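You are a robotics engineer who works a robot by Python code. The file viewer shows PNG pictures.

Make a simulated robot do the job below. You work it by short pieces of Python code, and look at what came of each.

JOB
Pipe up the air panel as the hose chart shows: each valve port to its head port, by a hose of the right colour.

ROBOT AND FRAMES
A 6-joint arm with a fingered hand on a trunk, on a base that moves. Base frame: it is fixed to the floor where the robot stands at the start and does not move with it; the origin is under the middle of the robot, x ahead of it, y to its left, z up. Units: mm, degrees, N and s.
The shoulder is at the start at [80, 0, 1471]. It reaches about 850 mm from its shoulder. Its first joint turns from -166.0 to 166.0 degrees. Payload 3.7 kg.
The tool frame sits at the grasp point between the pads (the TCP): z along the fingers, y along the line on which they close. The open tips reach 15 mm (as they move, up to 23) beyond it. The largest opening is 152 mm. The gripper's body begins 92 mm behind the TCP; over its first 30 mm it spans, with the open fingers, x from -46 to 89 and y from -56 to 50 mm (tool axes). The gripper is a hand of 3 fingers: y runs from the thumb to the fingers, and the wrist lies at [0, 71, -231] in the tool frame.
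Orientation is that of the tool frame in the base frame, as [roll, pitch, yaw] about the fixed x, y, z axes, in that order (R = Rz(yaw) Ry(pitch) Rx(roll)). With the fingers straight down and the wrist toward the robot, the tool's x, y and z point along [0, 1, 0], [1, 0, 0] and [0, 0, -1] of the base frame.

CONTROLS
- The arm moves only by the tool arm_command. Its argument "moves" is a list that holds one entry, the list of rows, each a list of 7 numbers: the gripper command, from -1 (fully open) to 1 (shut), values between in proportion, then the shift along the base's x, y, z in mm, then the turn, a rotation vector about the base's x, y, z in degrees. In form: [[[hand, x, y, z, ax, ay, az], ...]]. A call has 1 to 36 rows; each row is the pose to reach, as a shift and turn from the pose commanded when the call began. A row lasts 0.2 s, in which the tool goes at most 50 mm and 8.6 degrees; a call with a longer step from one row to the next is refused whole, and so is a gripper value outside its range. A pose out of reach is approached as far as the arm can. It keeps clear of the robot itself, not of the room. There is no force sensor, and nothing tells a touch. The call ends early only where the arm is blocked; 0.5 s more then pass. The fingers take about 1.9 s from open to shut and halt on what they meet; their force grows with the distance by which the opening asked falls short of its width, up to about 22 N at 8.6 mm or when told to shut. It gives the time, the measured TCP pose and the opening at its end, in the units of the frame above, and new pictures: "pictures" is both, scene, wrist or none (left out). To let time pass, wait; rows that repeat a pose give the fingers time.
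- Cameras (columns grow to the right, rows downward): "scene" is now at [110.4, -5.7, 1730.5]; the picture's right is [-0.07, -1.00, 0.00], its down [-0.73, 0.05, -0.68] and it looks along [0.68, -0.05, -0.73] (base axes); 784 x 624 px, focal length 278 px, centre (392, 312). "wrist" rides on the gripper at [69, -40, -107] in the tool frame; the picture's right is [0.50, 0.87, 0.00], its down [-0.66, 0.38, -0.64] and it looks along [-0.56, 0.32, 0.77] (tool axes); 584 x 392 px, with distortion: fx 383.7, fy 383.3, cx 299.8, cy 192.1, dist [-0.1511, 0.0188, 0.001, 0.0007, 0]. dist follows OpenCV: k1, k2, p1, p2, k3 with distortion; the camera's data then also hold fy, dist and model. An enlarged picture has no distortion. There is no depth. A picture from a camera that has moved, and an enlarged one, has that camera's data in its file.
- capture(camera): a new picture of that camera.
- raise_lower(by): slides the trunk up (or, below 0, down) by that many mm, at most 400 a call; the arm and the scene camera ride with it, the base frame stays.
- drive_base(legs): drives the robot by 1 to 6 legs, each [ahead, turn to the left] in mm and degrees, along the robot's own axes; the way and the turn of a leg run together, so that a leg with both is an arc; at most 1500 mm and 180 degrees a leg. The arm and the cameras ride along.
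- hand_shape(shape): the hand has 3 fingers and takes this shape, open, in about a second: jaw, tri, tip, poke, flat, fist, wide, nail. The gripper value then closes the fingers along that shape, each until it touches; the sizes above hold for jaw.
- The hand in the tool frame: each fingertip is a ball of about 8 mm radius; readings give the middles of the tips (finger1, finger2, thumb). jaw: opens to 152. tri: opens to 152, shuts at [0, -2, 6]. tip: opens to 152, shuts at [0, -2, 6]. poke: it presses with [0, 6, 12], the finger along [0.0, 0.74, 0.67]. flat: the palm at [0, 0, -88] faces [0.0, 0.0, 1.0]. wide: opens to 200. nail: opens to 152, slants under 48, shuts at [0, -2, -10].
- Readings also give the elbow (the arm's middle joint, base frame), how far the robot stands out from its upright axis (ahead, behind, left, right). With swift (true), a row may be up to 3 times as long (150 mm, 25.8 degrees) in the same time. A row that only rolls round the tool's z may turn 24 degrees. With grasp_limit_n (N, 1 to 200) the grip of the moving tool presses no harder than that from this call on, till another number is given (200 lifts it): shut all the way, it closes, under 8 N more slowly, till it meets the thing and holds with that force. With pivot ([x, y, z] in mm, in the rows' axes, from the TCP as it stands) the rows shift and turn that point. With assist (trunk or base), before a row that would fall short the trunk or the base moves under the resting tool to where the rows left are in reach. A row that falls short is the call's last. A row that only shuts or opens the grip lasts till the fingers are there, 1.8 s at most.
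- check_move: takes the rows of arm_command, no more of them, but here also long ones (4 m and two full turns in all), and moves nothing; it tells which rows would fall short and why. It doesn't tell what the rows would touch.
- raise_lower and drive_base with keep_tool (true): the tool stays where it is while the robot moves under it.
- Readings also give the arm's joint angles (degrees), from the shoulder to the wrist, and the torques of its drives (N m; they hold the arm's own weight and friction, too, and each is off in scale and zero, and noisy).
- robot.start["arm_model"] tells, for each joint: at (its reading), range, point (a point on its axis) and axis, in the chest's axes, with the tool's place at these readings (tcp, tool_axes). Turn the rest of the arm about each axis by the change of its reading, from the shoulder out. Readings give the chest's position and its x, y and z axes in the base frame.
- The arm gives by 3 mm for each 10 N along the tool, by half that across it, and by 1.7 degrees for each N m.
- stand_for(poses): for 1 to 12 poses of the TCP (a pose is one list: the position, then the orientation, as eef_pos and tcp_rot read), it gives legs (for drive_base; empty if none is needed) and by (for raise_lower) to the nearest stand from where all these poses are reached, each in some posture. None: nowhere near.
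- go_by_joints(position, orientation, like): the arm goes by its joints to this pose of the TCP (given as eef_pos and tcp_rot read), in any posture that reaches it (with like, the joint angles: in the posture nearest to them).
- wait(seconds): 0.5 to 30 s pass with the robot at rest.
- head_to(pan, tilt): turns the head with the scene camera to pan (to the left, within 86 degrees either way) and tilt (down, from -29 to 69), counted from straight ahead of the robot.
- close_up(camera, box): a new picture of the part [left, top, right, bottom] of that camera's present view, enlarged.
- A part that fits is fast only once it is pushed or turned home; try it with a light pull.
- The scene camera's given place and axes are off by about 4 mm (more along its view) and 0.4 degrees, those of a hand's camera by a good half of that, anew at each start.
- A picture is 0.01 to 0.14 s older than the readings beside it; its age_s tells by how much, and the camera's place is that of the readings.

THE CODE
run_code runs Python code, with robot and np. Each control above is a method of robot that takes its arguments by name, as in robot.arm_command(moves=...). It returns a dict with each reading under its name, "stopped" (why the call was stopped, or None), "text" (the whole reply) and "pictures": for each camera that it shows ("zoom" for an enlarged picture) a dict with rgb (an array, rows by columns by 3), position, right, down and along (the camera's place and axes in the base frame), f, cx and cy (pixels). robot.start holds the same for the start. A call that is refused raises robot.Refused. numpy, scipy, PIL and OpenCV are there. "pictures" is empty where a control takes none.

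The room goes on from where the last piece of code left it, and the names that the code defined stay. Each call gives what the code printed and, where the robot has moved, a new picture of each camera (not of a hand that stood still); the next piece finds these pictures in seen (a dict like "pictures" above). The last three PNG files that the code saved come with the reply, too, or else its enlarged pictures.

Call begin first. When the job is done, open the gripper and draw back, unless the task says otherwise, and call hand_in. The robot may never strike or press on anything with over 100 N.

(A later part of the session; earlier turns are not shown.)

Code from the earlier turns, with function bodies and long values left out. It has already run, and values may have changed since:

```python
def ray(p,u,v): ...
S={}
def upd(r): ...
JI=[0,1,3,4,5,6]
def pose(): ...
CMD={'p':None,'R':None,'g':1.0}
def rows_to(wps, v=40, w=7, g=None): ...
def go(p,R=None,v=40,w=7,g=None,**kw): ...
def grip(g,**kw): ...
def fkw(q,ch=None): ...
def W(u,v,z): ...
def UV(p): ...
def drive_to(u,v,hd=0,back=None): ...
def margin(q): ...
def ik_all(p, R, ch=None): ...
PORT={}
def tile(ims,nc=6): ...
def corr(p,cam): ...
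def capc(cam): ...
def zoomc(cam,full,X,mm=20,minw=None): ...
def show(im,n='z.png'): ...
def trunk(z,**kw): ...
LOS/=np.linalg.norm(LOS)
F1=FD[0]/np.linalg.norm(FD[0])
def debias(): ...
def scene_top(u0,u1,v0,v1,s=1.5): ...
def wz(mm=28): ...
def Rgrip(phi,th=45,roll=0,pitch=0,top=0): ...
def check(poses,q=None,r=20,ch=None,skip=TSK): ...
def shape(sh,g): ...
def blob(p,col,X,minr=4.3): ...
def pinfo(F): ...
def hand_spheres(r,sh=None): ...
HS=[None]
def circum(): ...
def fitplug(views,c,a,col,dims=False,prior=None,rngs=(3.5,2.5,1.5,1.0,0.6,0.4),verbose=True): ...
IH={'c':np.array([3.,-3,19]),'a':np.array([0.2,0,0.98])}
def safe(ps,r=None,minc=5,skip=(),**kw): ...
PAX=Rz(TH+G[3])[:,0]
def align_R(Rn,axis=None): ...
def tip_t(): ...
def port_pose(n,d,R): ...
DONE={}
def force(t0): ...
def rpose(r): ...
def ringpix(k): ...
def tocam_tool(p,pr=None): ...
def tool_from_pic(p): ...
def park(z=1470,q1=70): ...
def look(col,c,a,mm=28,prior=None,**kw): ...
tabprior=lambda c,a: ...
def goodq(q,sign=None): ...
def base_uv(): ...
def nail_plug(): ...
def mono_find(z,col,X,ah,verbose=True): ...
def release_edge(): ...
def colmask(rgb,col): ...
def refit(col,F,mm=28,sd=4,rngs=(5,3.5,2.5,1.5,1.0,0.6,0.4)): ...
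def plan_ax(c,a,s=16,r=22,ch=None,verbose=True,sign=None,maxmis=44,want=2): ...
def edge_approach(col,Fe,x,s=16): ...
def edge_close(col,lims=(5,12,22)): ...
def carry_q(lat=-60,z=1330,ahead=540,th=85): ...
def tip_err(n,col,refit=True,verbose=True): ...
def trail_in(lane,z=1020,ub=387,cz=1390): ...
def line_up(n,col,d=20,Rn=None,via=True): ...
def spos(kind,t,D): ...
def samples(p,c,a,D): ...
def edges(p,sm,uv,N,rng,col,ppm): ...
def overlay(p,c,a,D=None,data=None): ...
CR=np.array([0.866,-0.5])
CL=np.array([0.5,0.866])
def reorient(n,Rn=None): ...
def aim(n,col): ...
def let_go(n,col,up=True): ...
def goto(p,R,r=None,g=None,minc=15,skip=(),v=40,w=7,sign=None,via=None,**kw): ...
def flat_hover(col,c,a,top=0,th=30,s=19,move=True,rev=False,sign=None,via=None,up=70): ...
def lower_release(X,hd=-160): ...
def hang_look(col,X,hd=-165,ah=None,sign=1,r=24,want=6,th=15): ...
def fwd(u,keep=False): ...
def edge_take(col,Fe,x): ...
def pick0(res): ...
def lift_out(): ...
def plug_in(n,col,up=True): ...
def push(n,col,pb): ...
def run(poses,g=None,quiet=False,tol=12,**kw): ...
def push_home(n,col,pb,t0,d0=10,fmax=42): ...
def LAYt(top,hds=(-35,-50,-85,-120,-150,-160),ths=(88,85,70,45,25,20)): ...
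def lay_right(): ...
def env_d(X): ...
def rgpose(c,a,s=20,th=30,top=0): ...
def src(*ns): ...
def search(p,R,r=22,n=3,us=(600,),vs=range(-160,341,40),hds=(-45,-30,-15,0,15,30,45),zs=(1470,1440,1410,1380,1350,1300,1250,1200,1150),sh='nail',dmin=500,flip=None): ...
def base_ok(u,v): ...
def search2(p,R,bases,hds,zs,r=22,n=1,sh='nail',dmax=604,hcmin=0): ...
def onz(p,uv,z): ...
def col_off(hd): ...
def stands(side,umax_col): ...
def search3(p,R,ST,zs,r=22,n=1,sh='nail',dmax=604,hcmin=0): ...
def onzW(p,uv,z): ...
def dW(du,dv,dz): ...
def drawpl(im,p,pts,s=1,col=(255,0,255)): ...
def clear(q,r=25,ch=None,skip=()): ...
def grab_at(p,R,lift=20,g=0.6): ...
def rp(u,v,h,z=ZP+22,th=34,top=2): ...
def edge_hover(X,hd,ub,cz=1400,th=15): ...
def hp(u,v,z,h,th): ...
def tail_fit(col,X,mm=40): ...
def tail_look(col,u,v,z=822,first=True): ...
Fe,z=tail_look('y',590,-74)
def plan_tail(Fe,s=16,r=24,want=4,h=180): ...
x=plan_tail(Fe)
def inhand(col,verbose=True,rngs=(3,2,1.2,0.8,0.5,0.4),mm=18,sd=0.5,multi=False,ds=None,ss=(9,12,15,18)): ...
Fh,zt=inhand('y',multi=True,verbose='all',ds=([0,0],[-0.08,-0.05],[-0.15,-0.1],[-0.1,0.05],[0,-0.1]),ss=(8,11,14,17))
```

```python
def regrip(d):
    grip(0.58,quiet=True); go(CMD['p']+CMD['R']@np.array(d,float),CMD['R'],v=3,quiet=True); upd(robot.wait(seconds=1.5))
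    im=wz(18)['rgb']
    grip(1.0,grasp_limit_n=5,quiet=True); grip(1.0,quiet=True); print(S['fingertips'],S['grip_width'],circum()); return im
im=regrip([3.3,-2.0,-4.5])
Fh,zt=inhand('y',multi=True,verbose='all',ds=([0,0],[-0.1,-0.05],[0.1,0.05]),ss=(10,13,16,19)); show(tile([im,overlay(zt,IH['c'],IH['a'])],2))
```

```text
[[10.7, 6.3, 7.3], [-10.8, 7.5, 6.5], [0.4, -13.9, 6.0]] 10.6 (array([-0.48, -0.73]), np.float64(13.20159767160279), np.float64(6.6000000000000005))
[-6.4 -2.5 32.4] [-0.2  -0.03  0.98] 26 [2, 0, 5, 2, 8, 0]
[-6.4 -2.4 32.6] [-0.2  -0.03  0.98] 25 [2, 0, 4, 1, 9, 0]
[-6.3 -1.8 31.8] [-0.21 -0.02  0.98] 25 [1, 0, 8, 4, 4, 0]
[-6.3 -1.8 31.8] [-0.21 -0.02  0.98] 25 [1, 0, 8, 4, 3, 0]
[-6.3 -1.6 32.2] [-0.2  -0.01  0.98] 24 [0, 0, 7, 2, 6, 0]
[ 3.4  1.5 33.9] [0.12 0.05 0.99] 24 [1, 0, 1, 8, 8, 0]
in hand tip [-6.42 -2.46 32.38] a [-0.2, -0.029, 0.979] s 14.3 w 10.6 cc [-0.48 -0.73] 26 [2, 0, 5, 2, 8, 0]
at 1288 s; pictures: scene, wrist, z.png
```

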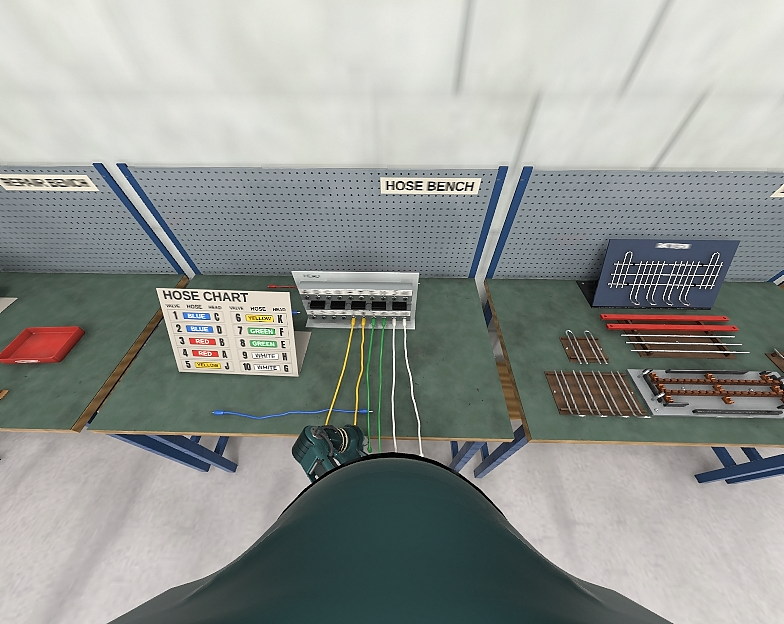

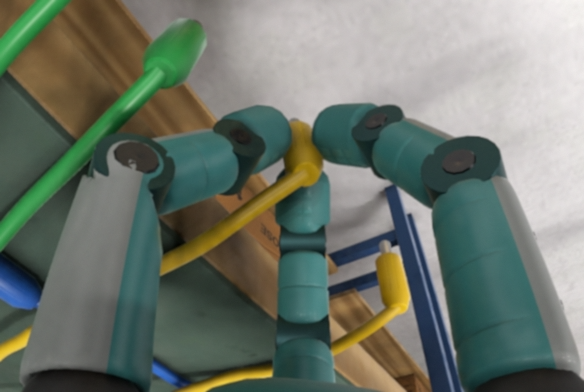

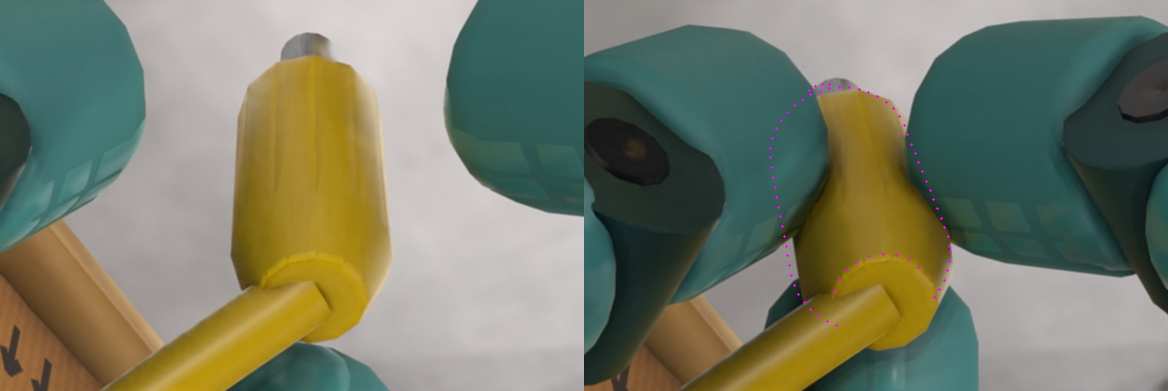

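```python
im=regrip([3.4,0.6,-0.5])
Fh,zt=inhand('y',multi=True,verbose='all',ds=([0,0],[-0.1,-0.05],[0.1,0.05]),ss=(10,13,16,19)); show(tile([im,overlay(zt,IH['c'],IH['a'])],2))
```

```text
[[12.9, 5.9, 5.5], [-11.4, 7.3, 5.4], [0.1, -11.3, 6.1]] 10.7 (array([0.47, 1.79]), np.float64(13.090795698987604), np.float64(5.666666666666667))
[ 2.4  3.1 32.9] [0.09 0.08 0.99] 38 [8, 1, 7, 4, 10, 0]
[ 2.4  3.3 32.9] [0.09 0.09 0.99] 37 [9, 1, 6, 4, 9, 0]
[ 1.9  2.7 32.7] [0.07 0.07 0.99] 35 [5, 0, 7, 6, 10, 0]
[ 0.8  3.2 33.3] [0.04 0.1  0.99] 32 [6, 0, 6, 4, 7, 0]
[ 0.9  3.2 33.4] [0.04 0.1  0.99] 32 [6, 0, 6, 5, 6, 0]
[ 1.2  3.5 33.5] [0.05 0.1  0.99] 31 [6, 0, 7, 4, 6, 0]
in hand tip [ 2.35  3.09 32.86] a [0.09, 0.082, 0.993] s 15.4 w 10.7 cc [0.47 1.79] 38 [8, 1, 7, 4, 10, 0]
at 1294 s; pictures: scene, wrist, z.png
```

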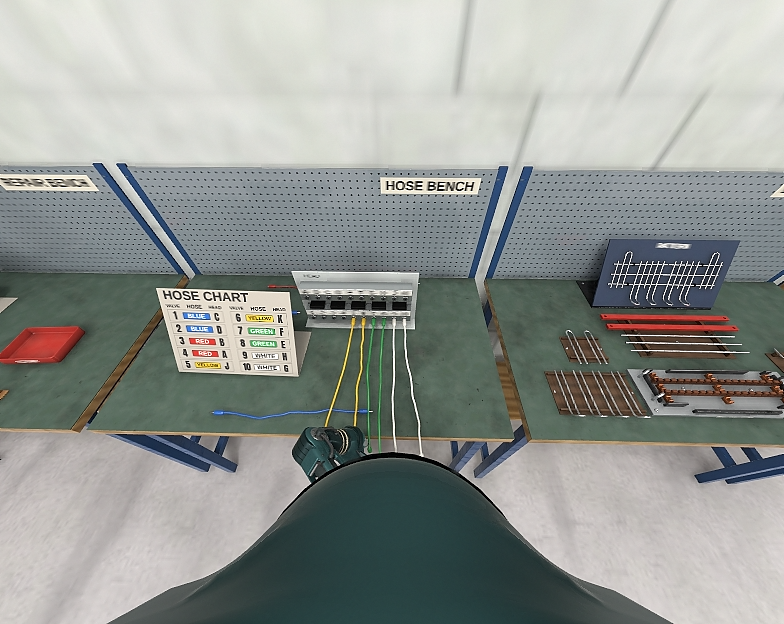

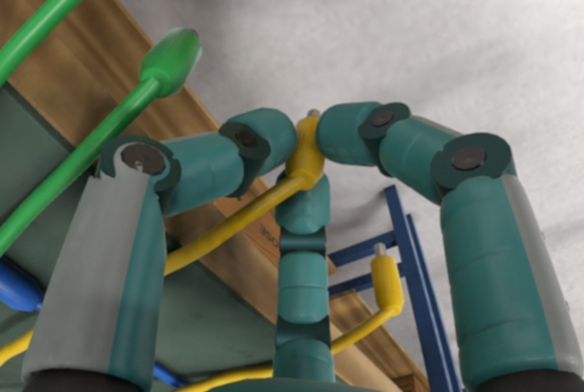

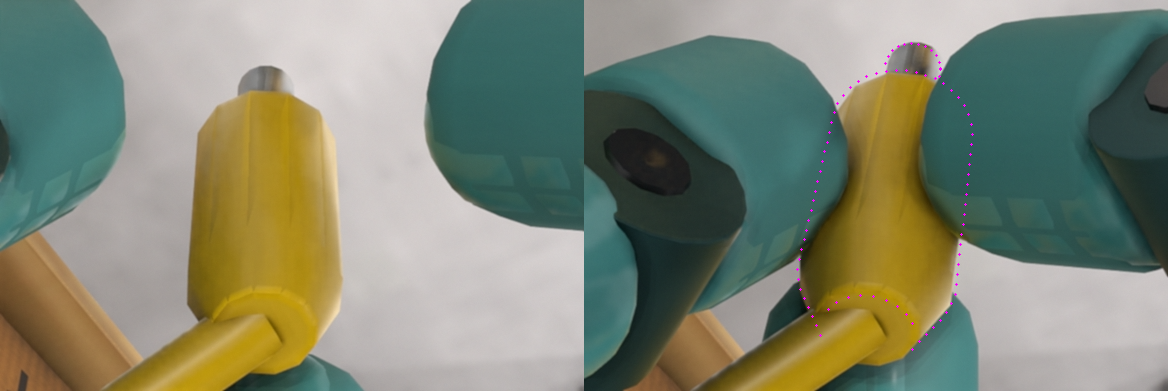

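```python
for lim in(12,22):
    grip(1.0,grasp_limit_n=lim,quiet=True); upd(robot.wait(seconds=1)); print(S['fingertips'],S['grip_width'])
def turn_poses(v_from,v_to,ue=830,ze=1090):
    pa=W(650,v_from,950); pb=W(ue,v_to,ze)
    qa=[q for q in ik_all(pa,Rgrip(180,0)) if abs(q[0])<100][0]; qb=[q for q in ik_all(pb,Rgrip(0,90)) if abs(q[0])<100][0]; out=[]
    for t in np.linspace(0,1,9):
        p,R=fkw(qa+(qb-qa)*t); pl=pa+(pb-pa)*t; out.append((pl+0.5*(p-pl)*np.array([1,1,0])+[0,0,25*np.sin(np.pi*t)],R))
    return out
R=CMD['R']; p0_=CMD['p'].copy()
safe(rows_to([(p0_+dW(2,0,45),R),(p0_+dW(20,0,90),R)],v=10),r=14,quiet=True)
TP=turn_poses(-72,-150); print([np.round(UV(p)).tolist() for p,R in TP]); print(check(rows_to(TP,v=15,w=5),r=14))
safe(rows_to(TP[:5],v=15,w=5),r=14,quiet=True); print(S['grip_width'])
```

```text
[[11.5, 7.0, 5.2], [-10.9, 5.7, 5.9], [0.4, -10.7, 5.5]] 10.6
[[10.4, 6.2, 4.7], [-10.9, 5.7, 5.9], [0.4, -10.7, 5.5]] 10.2
[[650.0, -72.0, 950.0], [671.0, -61.0, 977.0], [694.0, -51.0, 1003.0], [718.0, -46.0, 1026.0], [744.0, -49.0, 1045.0], [770.0, -61.0, 1061.0], [794.0, -84.0, 1073.0], [815.0, -115.0, 1082.0], [830.0, -150.0, 1090.0]]
{'q': [4, -8, 104, 57, -46, 4], 'margin': 8.9, 'err': 0.0, 'clear': (104.7, 'j2', 'table'), 'jump': 3.5}
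10.2
at 1305 s; pictures: scene, wrist
```

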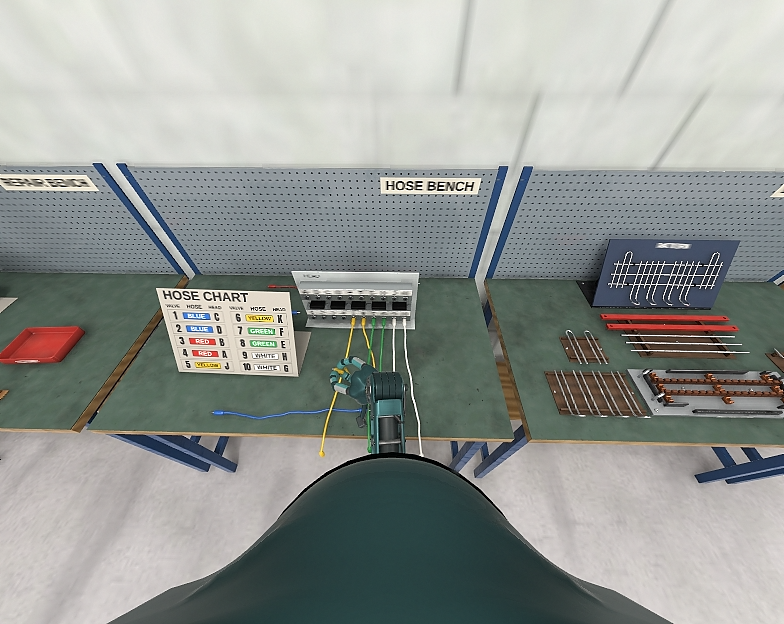

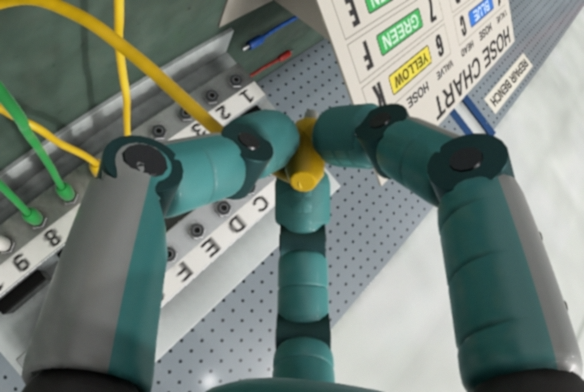

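```python
safe(rows_to(TP[5:],v=15,w=5),r=14,quiet=True); print(S['grip_width'])
trunk(1400,keep_tool=True); print(UV(pose()[0]),S['joint angles'])
f=capc('scene'); zs=corr(robot.close_up(camera='scene',box=[300,270,480,420])['pictures']['zoom'],'scene'); show(zs['rgb'],'arm.png')
```

```text
10.2
[ 829.31 -150.06 1092.  ] [4.3, -6.9, 0.0, 119.5, 46.0, -56.9, 21.4]
at 1311 s; pictures: scene, wrist, arm.png
```

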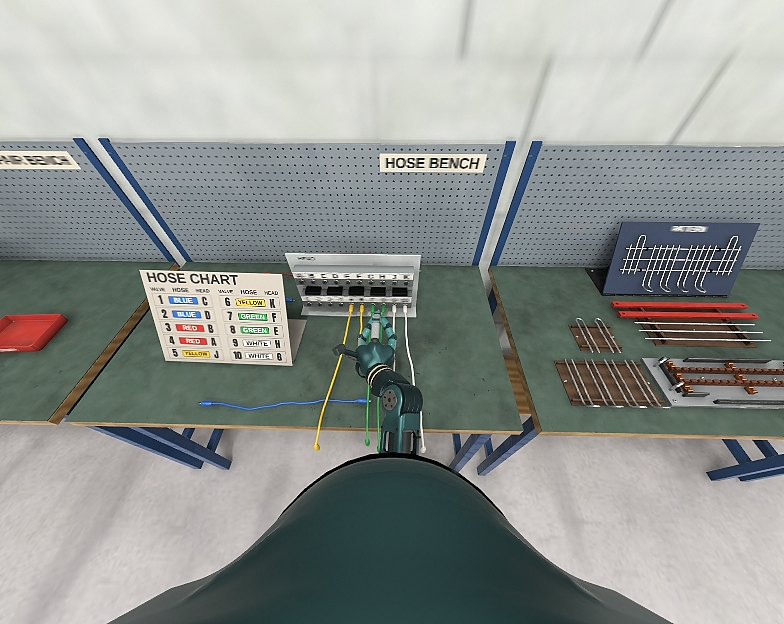

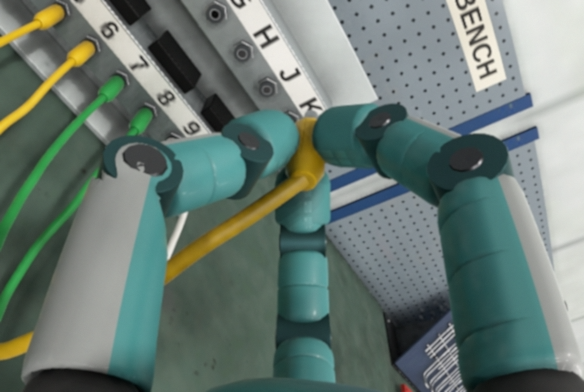

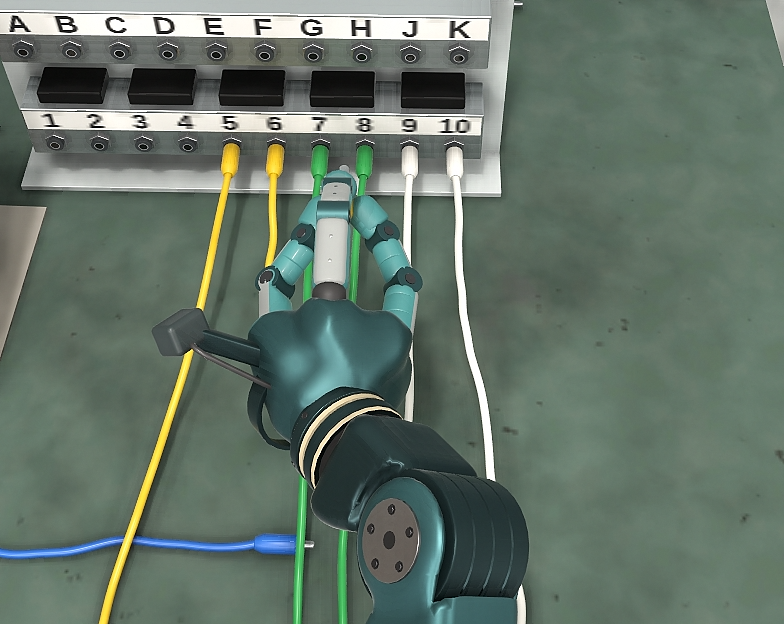

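```python
DS=([0,0],[-0.1,-0.05],[0.1,0.05],[0.2,0.1],[0.05,0.15])
def line_up(n,col,d=20,Rn=None,via=True):
    Rn=Rgrip(0,90) if Rn is None else Rn
    inhand(col,multi=True,ds=DS,ss=(11,14,17)); Ri=align_R(Rn)
    wps=([(port_pose(n,d+45,Ri)+[0,0,30],Ri)] if via else [])+[(port_pose(n,d,Ri),Ri)]
    safe(rows_to(wps,v=15,w=5),minc=1,quiet=True); debias()
    Fh,zt=inhand(col,multi=True,ds=DS[:3],ss=(11,14,17))
    e,_,ks=tip_err(n,col,refit=False); return e,zt
e,zt=line_up('K','y'); print(S['joint angles']); show(overlay(zt,IH['c'],IH['a']))
```

```text
in hand tip [ 1.3   2.72 33.96] a [0.07, 0.045, 0.997] s 16.9 w 10.2 cc [-0.55  1.27] 35 [12, 1, 8, 1, 7, 0]
in hand tip [ 1.03  2.77 33.77] a [0.051, 0.049, 0.997] s 16.7 w 10.2 cc [-0.55  1.27] 35 [9, 0, 9, 0, 9, 0]
rings ['K', 'J'] tip - port [-17.48   0.23  -1.18] heading -0.9 pitch -0.5
[13.8, 19.4, 0.0, 76.1, 58.5, -56.2, 2.7]
at 1314 s; pictures: scene, wrist, z.png
```

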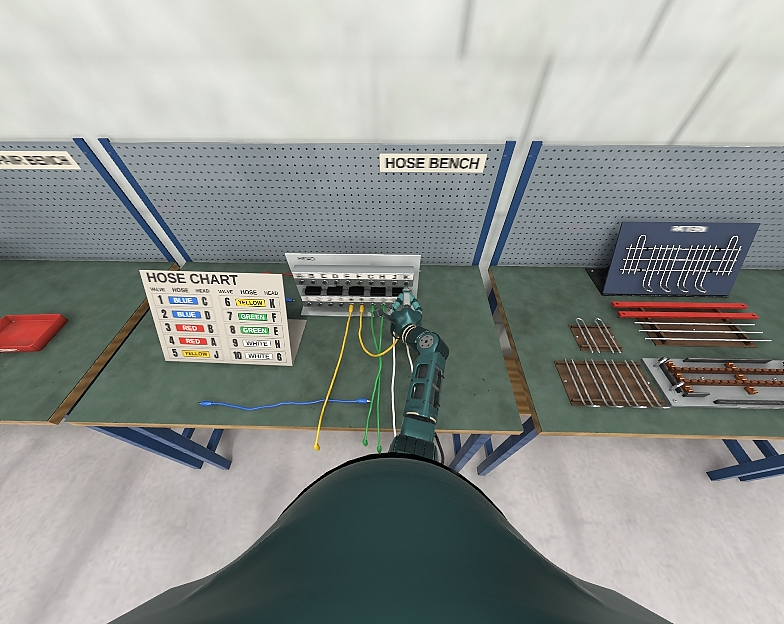

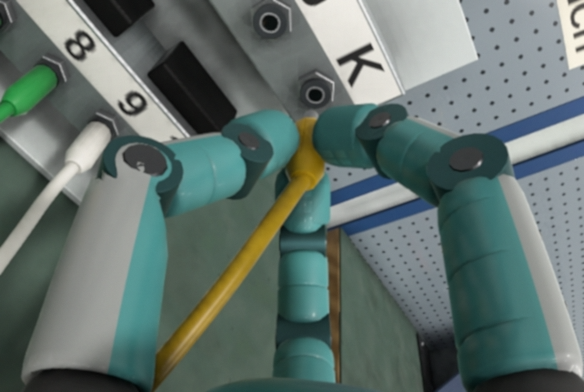

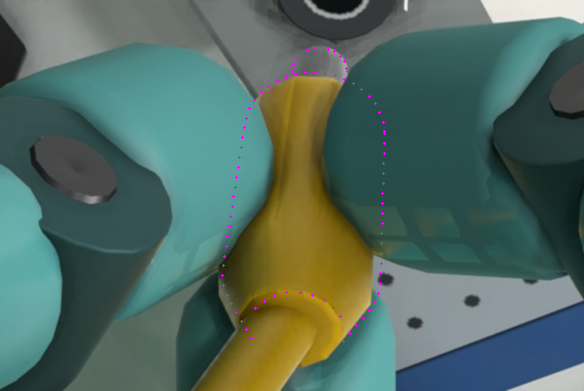

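```python
def let_go(n,col,up=True):
    DONE[n]=col; grip(0.62,quiet=True)
    go(CMD['p']-PAX*28+[0,0,3],CMD['R'],v=7,quiet=True); z=zoomc('wrist',capc('wrist'),PORT[n]-PAX*12,30)
    if up:
        go(CMD['p']-PAX*70+[0,0,22],CMD['R'],v=10,quiet=True); go(CMD['p']-PAX*35+[0,0,50],CMD['R'],v=12,quiet=True); go(CMD['p']+[0,0,50],CMD['R'],v=25,quiet=True); debias()
    return overlay(z,PORT[n],PAX)
ok=plug_in('K','y')
```

```text
rings ['K', 'J'] tip - port [-12.33  -0.39   0.75] heading -0.3 pitch -0.1
rings ['K', 'J'] tip - port [-13.52   0.65  -0.36] heading -0.3 pitch -0.1
entry [(0, -0.4), (3, -2.7), (6, -2.9)] tip [ 4.17 -0.31 -0.07] F [-2.89 -0.8  -0.83]
push [(10, -10, None), (13, -13, 8.3), (16, -17, 9.3), (19, -15, 14.1), (22, -20, 14.4)]
pull F [ 3.67 -0.28 -1.11] tip [12.04 -0.2   0.74]
SEATED
at 1334 s; pictures: scene, wrist, z.png
```

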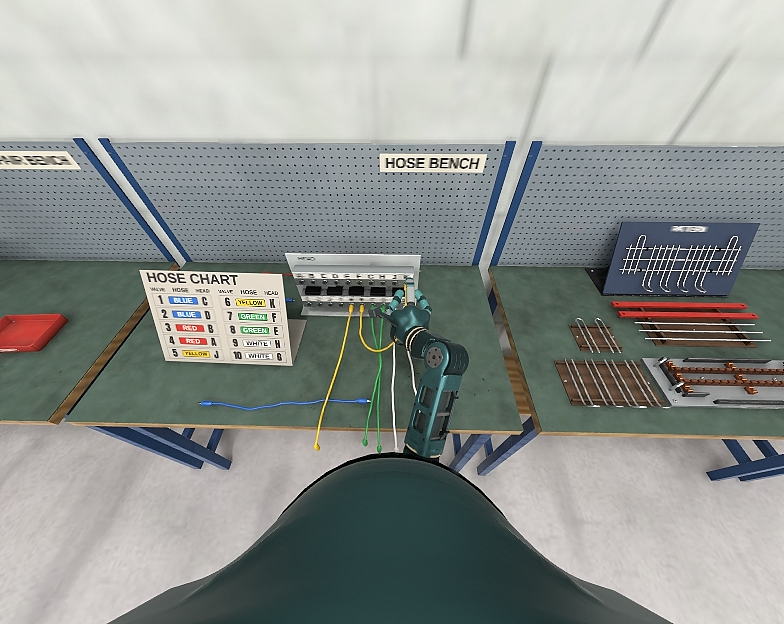

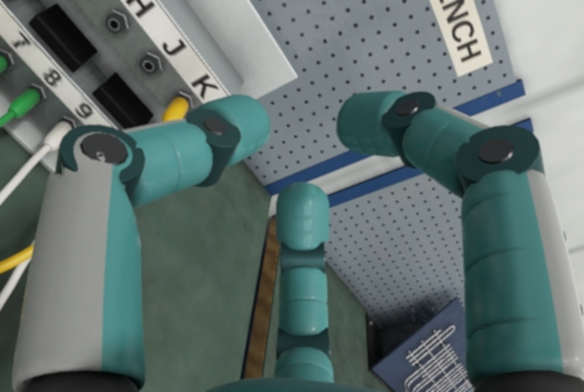

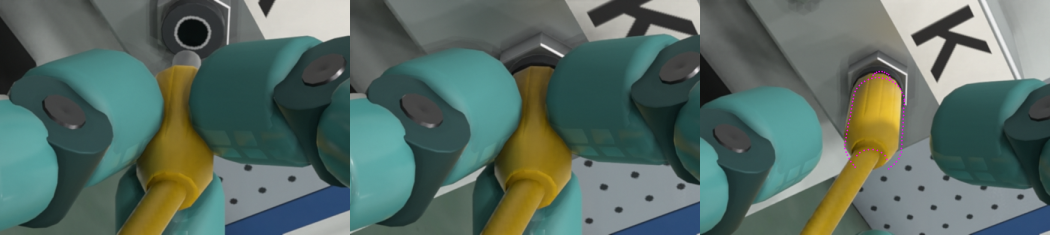

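```python
def unbias(F,z,k=6):
    d=F['c']-z['position']; F=dict(F); F['c']=F['c']-k*d/np.linalg.norm(d); return F
def tail_take(col,Fe,z,x=None,k=6,tries=3):
    x=x or plan_tail(unbias(Fe,z,k)); p,R=x[6],x[7]; tgt=np.array([0,0,6.])
    pre=p+R@F1*6-R[:,2]*30
    safe(rows_to([(pre+[0,0,20],R),(pre,R)],v=15,w=6),r=26,minc=0,g=0.55,quiet=True); debias(); upd(robot.wait(seconds=0.5))
    Fe,z=refit(col,Fe); Fu=unbias(Fe,z,k); pp,RR=tool_from_pic(z)
    p=CMD['p']+Fu['c']-Fu['a']*15.5-(pp+RR@tgt)
    go(p-R[:,2]*12,R,v=7,g=0.58,quiet=True); t0=np.array(S['joint torques']); go(p,R,v=4,quiet=True); upd(robot.wait(seconds=1)); print('F',force(t0))
    IH['a']=RR.T@Fu['a']; IH['c']=tgt+IH['a']*15.5
    im=wz(18)['rgb']; grip(1.0,grasp_limit_n=5,quiet=True); grip(1.0,quiet=True); ims=[]
    for i in range(tries):
        Fh,zt=inhand(col,multi=True,ds=([0,0],[-0.12,-0.05],[0.12,0.06]),ss=(10,13,16,19)); ims=[im,overlay(zt,IH['c'],IH['a'])]
        cc,rr,cz=circum(); a=IH['a']; s=(IH['c'][2]-cz)/a[2]; a0=(R.T@np.array([0,0,-1.]))[:2]
        ok=np.linalg.norm(cc-[-0.3,0.3])<2.5 and np.linalg.norm(a[:2]-a0-[0.05,0.05])<0.13 and 13<s<18 and S['grip_width']>9
        if ok or i==tries-1: break
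        pv=cc-(a[:2]-a0)*(31-s); d=np.r_[0.85*(pv-[-0.9,-0.3]),0.9*(s-15.5)]; print('regrip',d)
        if np.linalg.norm(d)>12: break
        im=regrip(d)
    show(tile(ims,2)); print('OK' if ok else 'NOT OK'); return ok
def squeeze():
    for lim in(12,22):
        grip(1.0,grasp_limit_n=lim,quiet=True); upd(robot.wait(seconds=1))
    print(S['fingertips'],S['grip_width'])
trunk(1478)
Fe,z=tail_look('y',590,15)
ok=tail_take('y',Fe,z)
```

```text
Traceback (most recent call last):
  File "code187", line 26, in <module>
    Fe,z=tail_look('y',590,15)
         ~~~~~~~~~^^^^^^^^^^^^
  File "code178", line 3, in tail_look
    if first: goto(X-R@LOS*100+[0,0,35],R,sign=-1,quiet=True,minc=10)
              ~~~~^^^^^^^^^^^^^^^^^^^^^^^^^^^^^^^^^^^^^^^^^^^^^^^^^^^
  File "code91", line 5, in goto
    if not qs: raise RuntimeError('no ik')
               ^^^^^^^^^^^^^^^^^^^^^^^^^^^
RuntimeError: no ik
at 1337 s; pictures: scene, wrist
```

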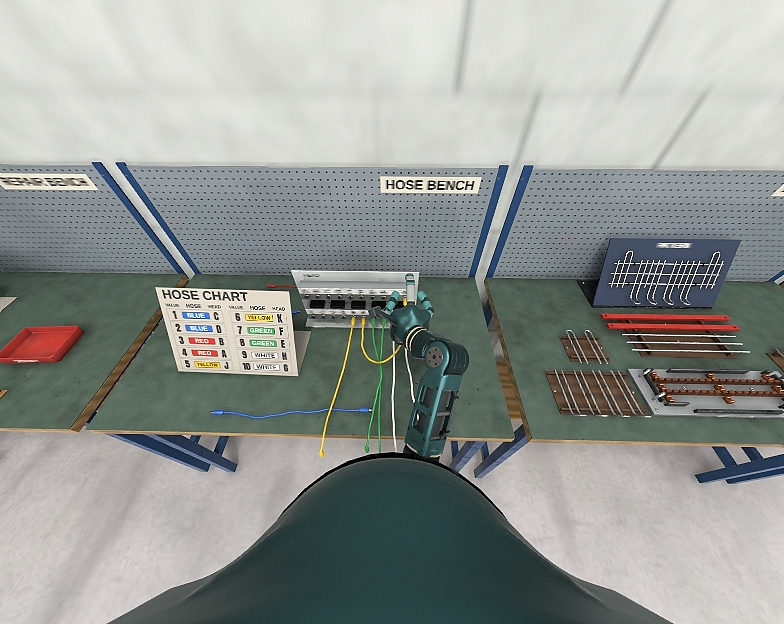

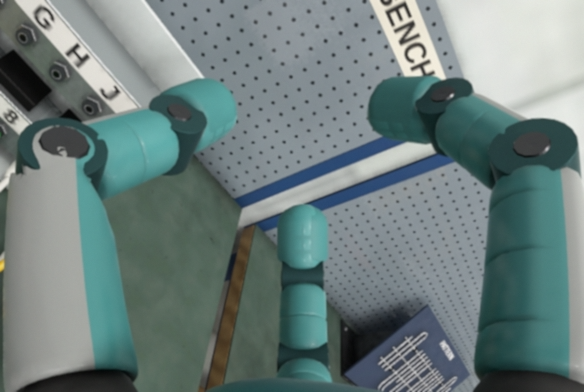

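```python
safe(rows_to([(CMD['p']+dW(-60,60,0),CMD['R'])],v=25),r=35,quiet=True)
def sidestep(u,v):
    (u0,v0),h=base_uv(); dv=v-v0
    if abs(dv)>12:
        L=max(160,abs(dv)*2.2); drive_to(u0-L,v,0,back=True)
    fwd(u)
sidestep(265,-110)
Fe,z=tail_look('y',590,15); print(S['joint angles'])
ok=tail_take('y',Fe,z)
```

```text
[[0, -25.043954780416527], [-215.1713934571605, 0], [0, 24.443954780416533]]
base uv [  73.77 -108.36] hd -0.5 stop None chest z 1474.9 out [567.0, 268.0, 304.0, 304.0]
base uv [ 260.4  -105.93] hd -0.3 stop None chest z 1475.6 out [567.0, 268.0, 304.0, 304.0]
75 [11, 2, 20, 29, 11, 0] plug [587.55  21.16 810.86] heading -102.9 pitch -88.5
[-33.4, -6.0, 0.0, 102.5, -37.6, -100.9, -95.0]
th 0 clear 12.4 mid [[-43, -1, 85, -39, -93, -76]]
65 [10, 0, 13, 23, 12, 0] plug [589.84  18.45 814.23] heading -51.2 pitch -89.8
F [ 1.25 -0.36 -1.15]
in hand tip [-0.88  1.16 31.23] a [-0.029, -0.005, 1.0] s 13.4 w 9.6 cc [0.11 1.64] 31 [11, 0, 8, 4, 2, 0]
OK
at 1361 s; pictures: scene, wrist, z.png
```

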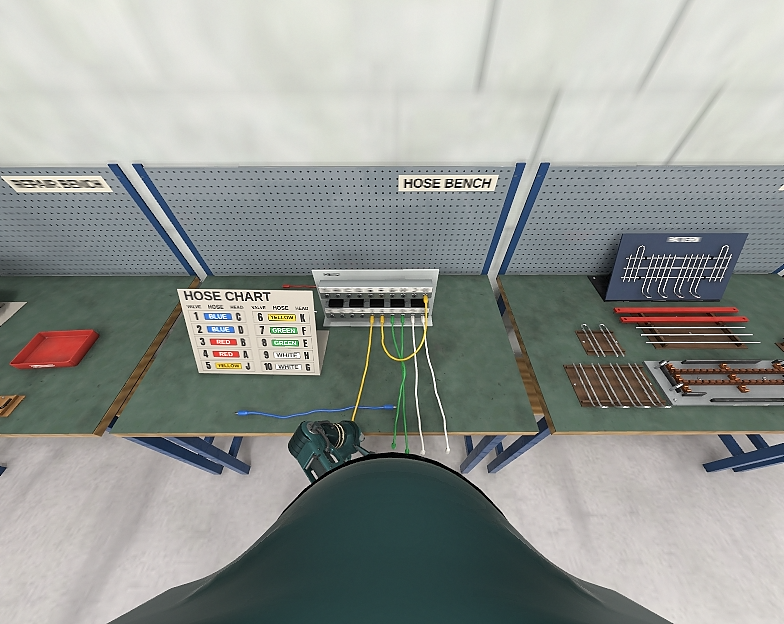

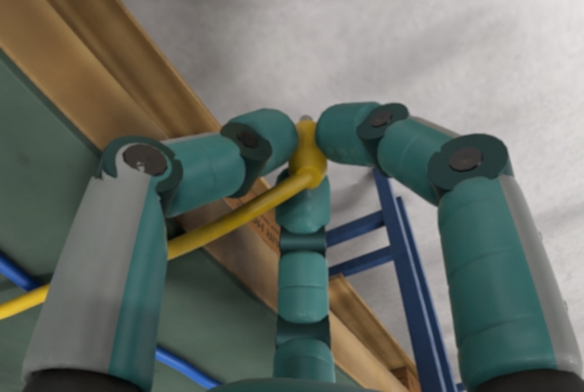

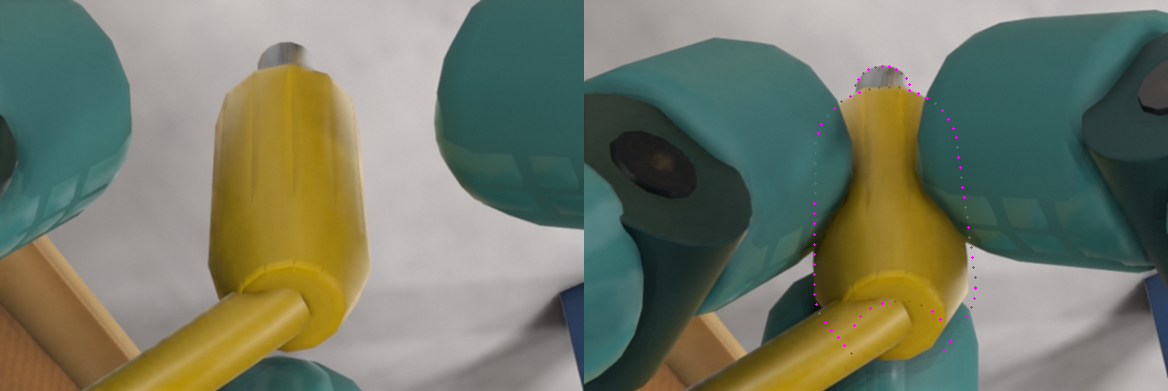

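```python
def tail_turn(v_to,cz=1400,ue=830,ze=1090):
    R=CMD['R']; p0_=CMD['p'].copy(); vf=UV(p0_)[1]
    safe(rows_to([(p0_+dW(2,0,45),R),(p0_+dW(20,0,90),R)],v=10),r=14,quiet=True)
    TP=turn_poses(vf,v_to,ue,ze); safe(rows_to(TP,v=15,w=5),r=14,quiet=True); print(S['grip_width'])
    if cz: trunk(cz,keep_tool=True)
squeeze(); tail_turn(-100)
e,zt=line_up('J','y'); show(overlay(zt,IH['c'],IH['a']))
```

```text
[[12.1, 7.0, 4.6], [-11.0, 5.3, 5.0], [-0.2, -10.0, 4.9]] 10.4
10.3
in hand tip [-0.82  1.67 31.3 ] a [-0.052, -0.044, 0.998] s 14.4 w 10.3 cc [0.77 3.14] 28 [11, 0, 5, 5, 2, 0]
in hand tip [-1.66  2.94 32.25] a [-0.068, 0.026, 0.997] s 15.3 w 10.3 cc [0.77 3.14] 29 [5, 0, 7, 0, 8, 0]
rings ['J', 'H'] tip - port [-18.96  -1.01  -1.4 ] heading -4.4 pitch 1.0
at 1381 s; pictures: scene, wrist, z.png
```

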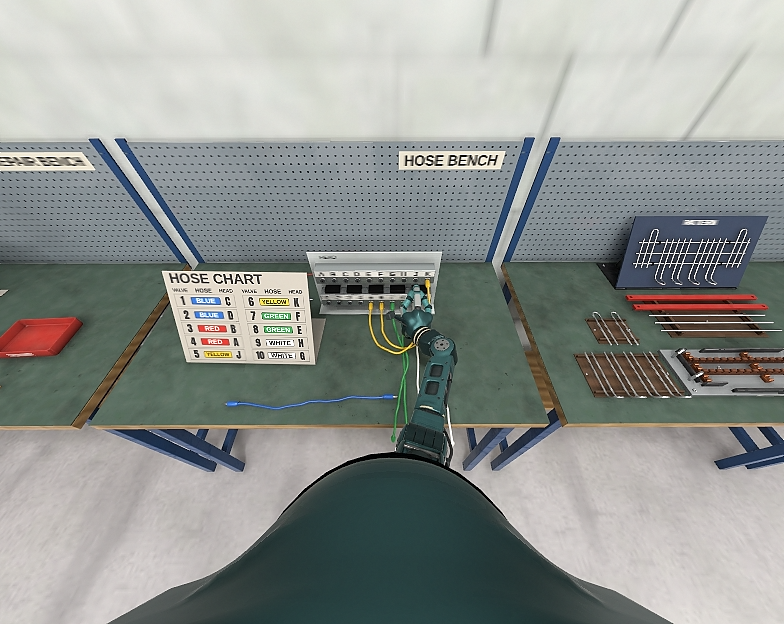

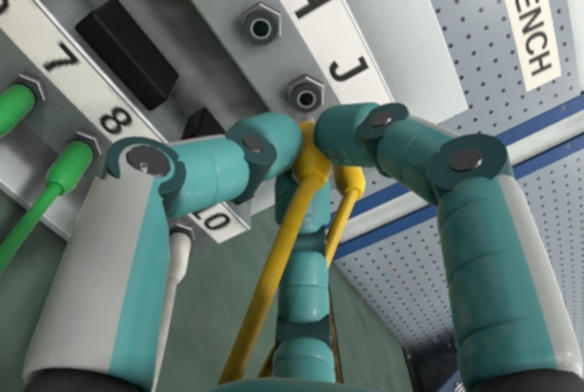

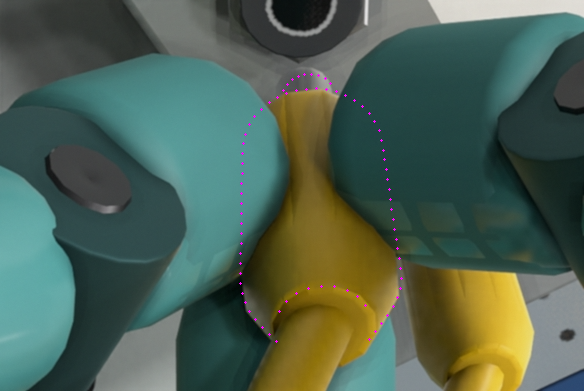

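```python
def inhand_avg(col,mm=18,n=2,verbose=True):
    allF=[]
    for k in range(n):
        z=capc('wrist'); pp,RR=tool_from_pic(z); z=zoomc('wrist',z,pp+RR@np.array([0,0,8.]),mm); zt=tocam_tool(z); cx,_,cz=circum()
        pr=lambda c,a:[((c+a*(cz-c[2])/a[2])[:2]-cx)@CR/0.5,((c+a*(cz-c[2])/a[2])[:2]-cx)@CL/1.5]
        s0=(IH['c'][2]-cz)/IH['a'][2]; rng=np.random.default_rng(k)
        for i in range(6):
            a=IH['a']+np.r_[rng.normal(0,0.05,2),0]*(i>0); a/=np.linalg.norm(a)
            F=fitplug([zt],np.r_[cx,cz]+a*(s0+rng.normal(0,1.2)*(i>0)),a,col,prior=pr,rngs=(1.6,1.0,0.6,0.4),verbose=False)
            if F: allF.append((F['n']+0.5*F['cnt']['taper']+0.7*F['cnt']['frontrim']+0.5*F['cnt']['tiprim'],F))
    allF.sort(key=lambda x:-x[0]); top=[x for x in allF if x[0]>=allF[0][0]-4][:5]
    IH['c']=np.mean([F['c'] for s,F in top],0); a=np.mean([F['a'] for s,F in top],0); IH['a']=a/np.linalg.norm(a)
    if verbose: print('avg tip',tip_t(),'a',np.round(IH['a'],3).tolist(),'scores',[round(s) for s,F in top],'spread',np.std([F['c']+12*F['a'] for s,F in top],0))
    return zt
zt=inhand_avg('y')
ok=plug_in('J','y')
```

```text
avg tip [-1.48  2.75 32.15] a [-0.065, 0.013, 0.998] scores [39, 39, 38, 37, 37] spread [0.26 0.43 0.21]
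rings ['H'] tip - port [-10.21   0.76  -0.2 ] heading 0.0 pitch -0.0
rings ['J', 'H'] tip - port [-11.51  -0.29  -0.95] heading 0.1 pitch -0.0
entry [(0, -4.3), (3, -4.2), (6, -6.1)] tip [ 5.61 -0.49 -0.06] F [-6.11 -0.53 -0.07]
push [(10, -14, None), (13, -16, 8.4), (16, -17, 12.0), (19, -20, 13.3)]
pull F [ 6.83  0.42 -1.96] tip [11.76 -0.13  0.39]
SEATED
at 1398 s; pictures: scene, wrist, z.png
```

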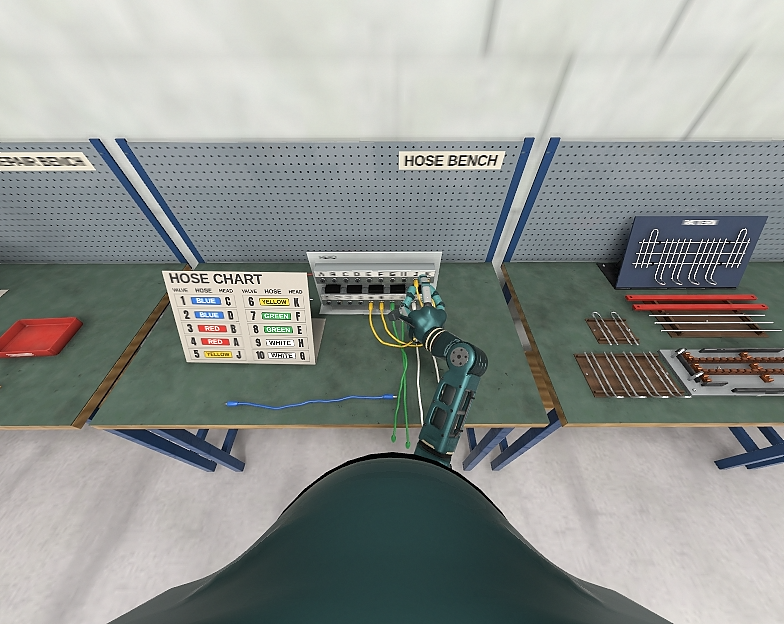

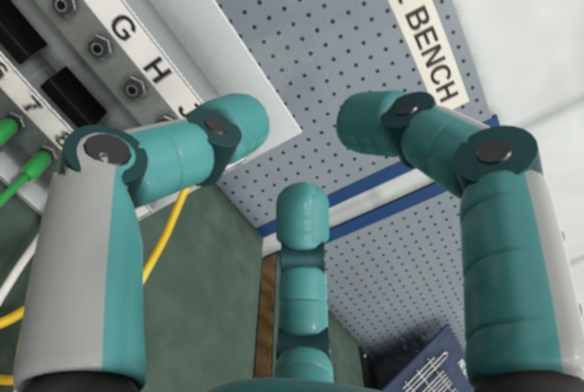

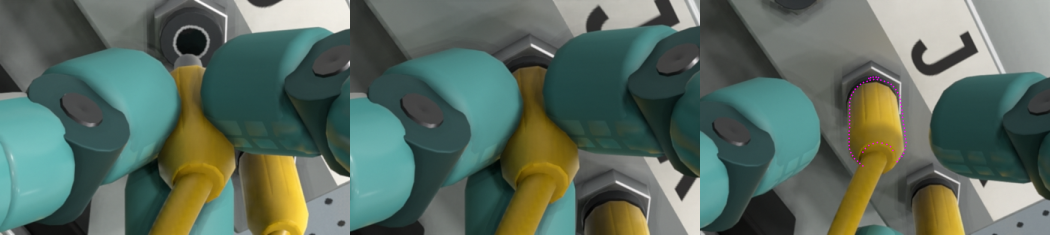

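```python
park(1478,45); show(scene_top(520,1150,-400,100,1.3))
```

```text
at 1403 s; pictures: scene, wrist, z.png
```

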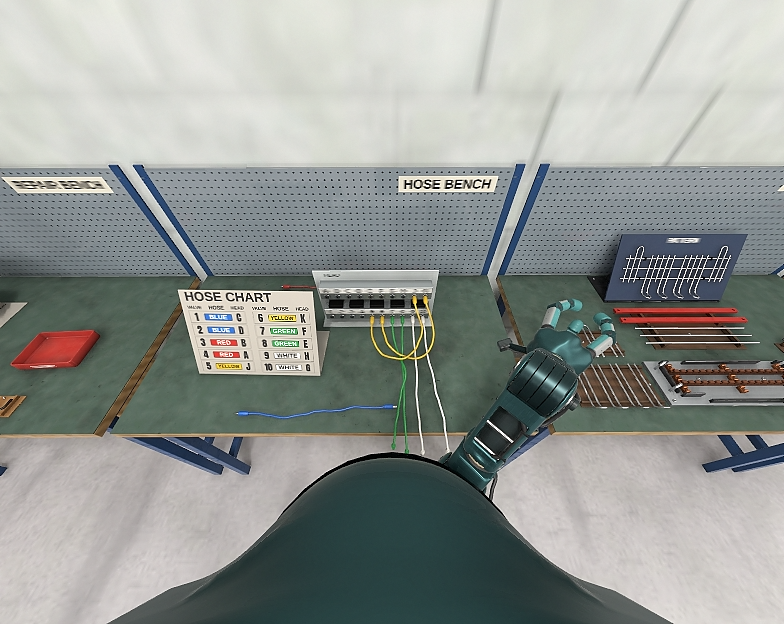

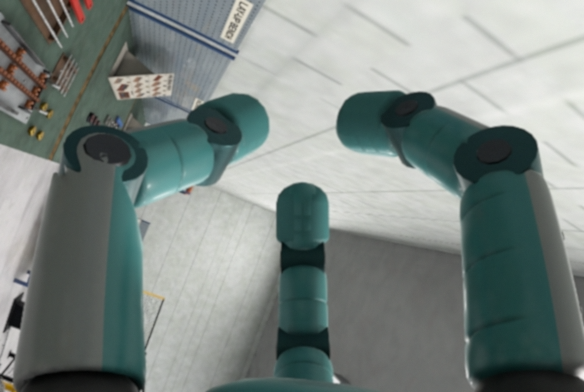

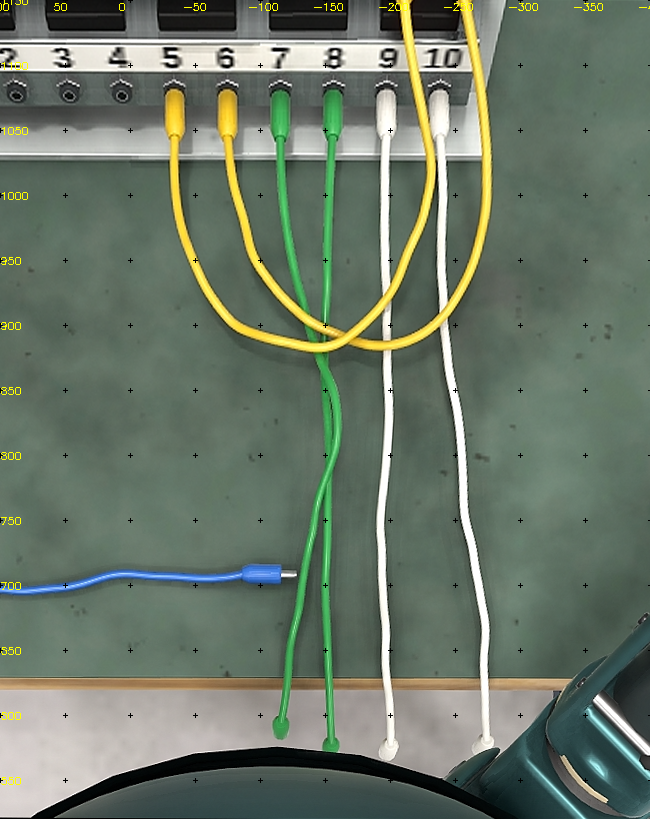

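```python
X=W(588,-194,822); R=Rgrip(180,6); shape('tri',0.3)
goto(X-R@LOS*100+[0,0,35],R,sign=-1,quiet=True,minc=10)
safe(rows_to([(X-R@LOS*85,R)],v=20),r=35,quiet=True); debias(); upd(robot.wait(seconds=0.5))
z=zoomc('wrist',capc('wrist'),X,40); show(z['rgb']); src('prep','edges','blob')
```

```text
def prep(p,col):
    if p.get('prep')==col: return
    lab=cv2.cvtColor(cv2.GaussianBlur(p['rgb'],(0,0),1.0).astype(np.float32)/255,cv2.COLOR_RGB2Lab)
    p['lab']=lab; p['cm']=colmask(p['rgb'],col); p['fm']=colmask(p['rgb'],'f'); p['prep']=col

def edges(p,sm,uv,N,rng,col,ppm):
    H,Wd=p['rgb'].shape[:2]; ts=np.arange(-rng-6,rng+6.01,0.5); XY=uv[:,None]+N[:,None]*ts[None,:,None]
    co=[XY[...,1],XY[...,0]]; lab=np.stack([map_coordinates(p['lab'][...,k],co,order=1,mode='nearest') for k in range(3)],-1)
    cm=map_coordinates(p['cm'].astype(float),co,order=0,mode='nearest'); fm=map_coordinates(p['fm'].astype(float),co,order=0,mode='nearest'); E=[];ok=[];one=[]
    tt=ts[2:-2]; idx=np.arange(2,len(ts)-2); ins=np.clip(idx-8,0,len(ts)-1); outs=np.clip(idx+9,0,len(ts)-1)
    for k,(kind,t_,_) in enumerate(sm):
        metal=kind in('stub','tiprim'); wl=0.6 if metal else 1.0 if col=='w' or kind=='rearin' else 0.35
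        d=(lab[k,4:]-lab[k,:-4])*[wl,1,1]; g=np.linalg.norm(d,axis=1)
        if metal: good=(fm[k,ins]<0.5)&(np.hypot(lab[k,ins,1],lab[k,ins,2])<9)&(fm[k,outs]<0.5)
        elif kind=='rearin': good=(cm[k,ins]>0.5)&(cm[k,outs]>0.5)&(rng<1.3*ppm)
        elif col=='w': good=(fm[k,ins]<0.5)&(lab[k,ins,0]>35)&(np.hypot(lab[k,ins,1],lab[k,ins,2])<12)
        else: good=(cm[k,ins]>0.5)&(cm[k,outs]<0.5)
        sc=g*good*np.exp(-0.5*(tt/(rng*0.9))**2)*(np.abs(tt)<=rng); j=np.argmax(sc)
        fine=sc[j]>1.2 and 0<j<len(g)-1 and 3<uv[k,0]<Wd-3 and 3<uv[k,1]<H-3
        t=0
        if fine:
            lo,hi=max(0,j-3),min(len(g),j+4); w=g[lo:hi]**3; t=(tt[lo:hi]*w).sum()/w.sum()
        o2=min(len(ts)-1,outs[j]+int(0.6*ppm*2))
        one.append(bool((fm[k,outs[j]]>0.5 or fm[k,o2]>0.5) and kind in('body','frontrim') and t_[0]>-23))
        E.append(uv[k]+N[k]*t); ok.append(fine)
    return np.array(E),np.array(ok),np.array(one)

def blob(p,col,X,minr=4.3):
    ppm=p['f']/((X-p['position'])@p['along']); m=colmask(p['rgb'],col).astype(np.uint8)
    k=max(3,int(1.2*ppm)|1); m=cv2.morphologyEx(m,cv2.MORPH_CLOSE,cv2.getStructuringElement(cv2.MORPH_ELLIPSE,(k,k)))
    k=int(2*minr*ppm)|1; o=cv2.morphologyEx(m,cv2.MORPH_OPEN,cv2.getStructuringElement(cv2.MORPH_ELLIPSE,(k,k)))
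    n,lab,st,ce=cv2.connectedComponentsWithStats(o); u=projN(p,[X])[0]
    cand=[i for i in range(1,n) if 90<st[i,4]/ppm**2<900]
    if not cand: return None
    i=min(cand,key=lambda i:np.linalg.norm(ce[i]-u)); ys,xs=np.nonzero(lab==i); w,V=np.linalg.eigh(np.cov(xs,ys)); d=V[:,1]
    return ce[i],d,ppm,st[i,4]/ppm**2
at 1412 s; pictures: scene, wrist, z.png
```

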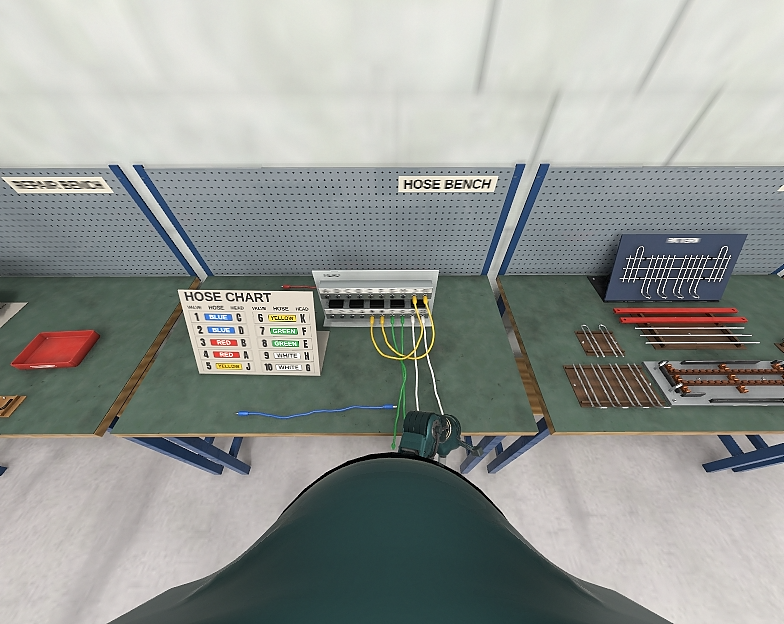

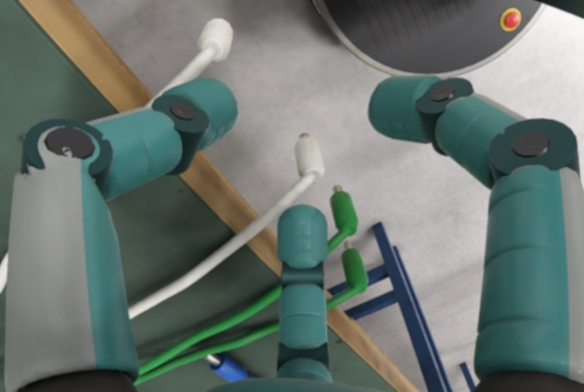

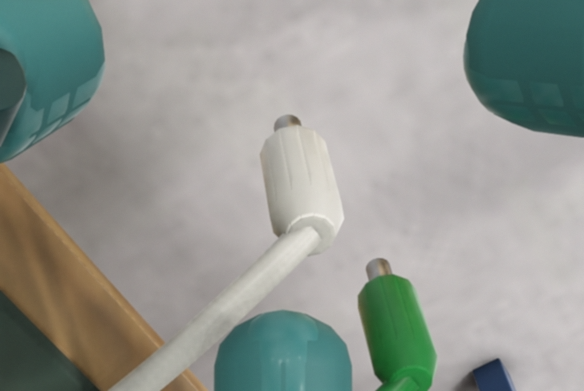

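```python
def tail_fit(col,X,mm=40,px=None):
    z=zoomc('wrist',capc('wrist'),X,mm); best=None
    if px is None: px=blob(z,col,X)[0]
    o,r0=ray(z,*px); d0=(X-o)@r0
    pr=lambda c,a:[a[0]/0.1,a[1]/0.1]
    for dd in(-14,-6,2,10):
        a=np.array([0,0,-1.]); F=fitplug([z],o+r0*(d0+dd)+a*13.5,a,col,prior=pr,rngs=(3.5,2.5,1.5,1.0,0.6,0.4),verbose=False)
        if F and (best is None or F['n']>best['n']): best=F
    print(best['n'],list(best['cnt'].values()),end=' '); pinfo(best); return best,z
Fe,z=tail_fit('w',X,px=(302,183)); show(overlay(z,Fe['c'],Fe['a']))
```

```text
71 [10, 0, 20, 26, 14, 0] plug [ 583.61 -200.53  816.2 ] heading -7.3 pitch -89.8
at 1412 s; pictures: z.png
```

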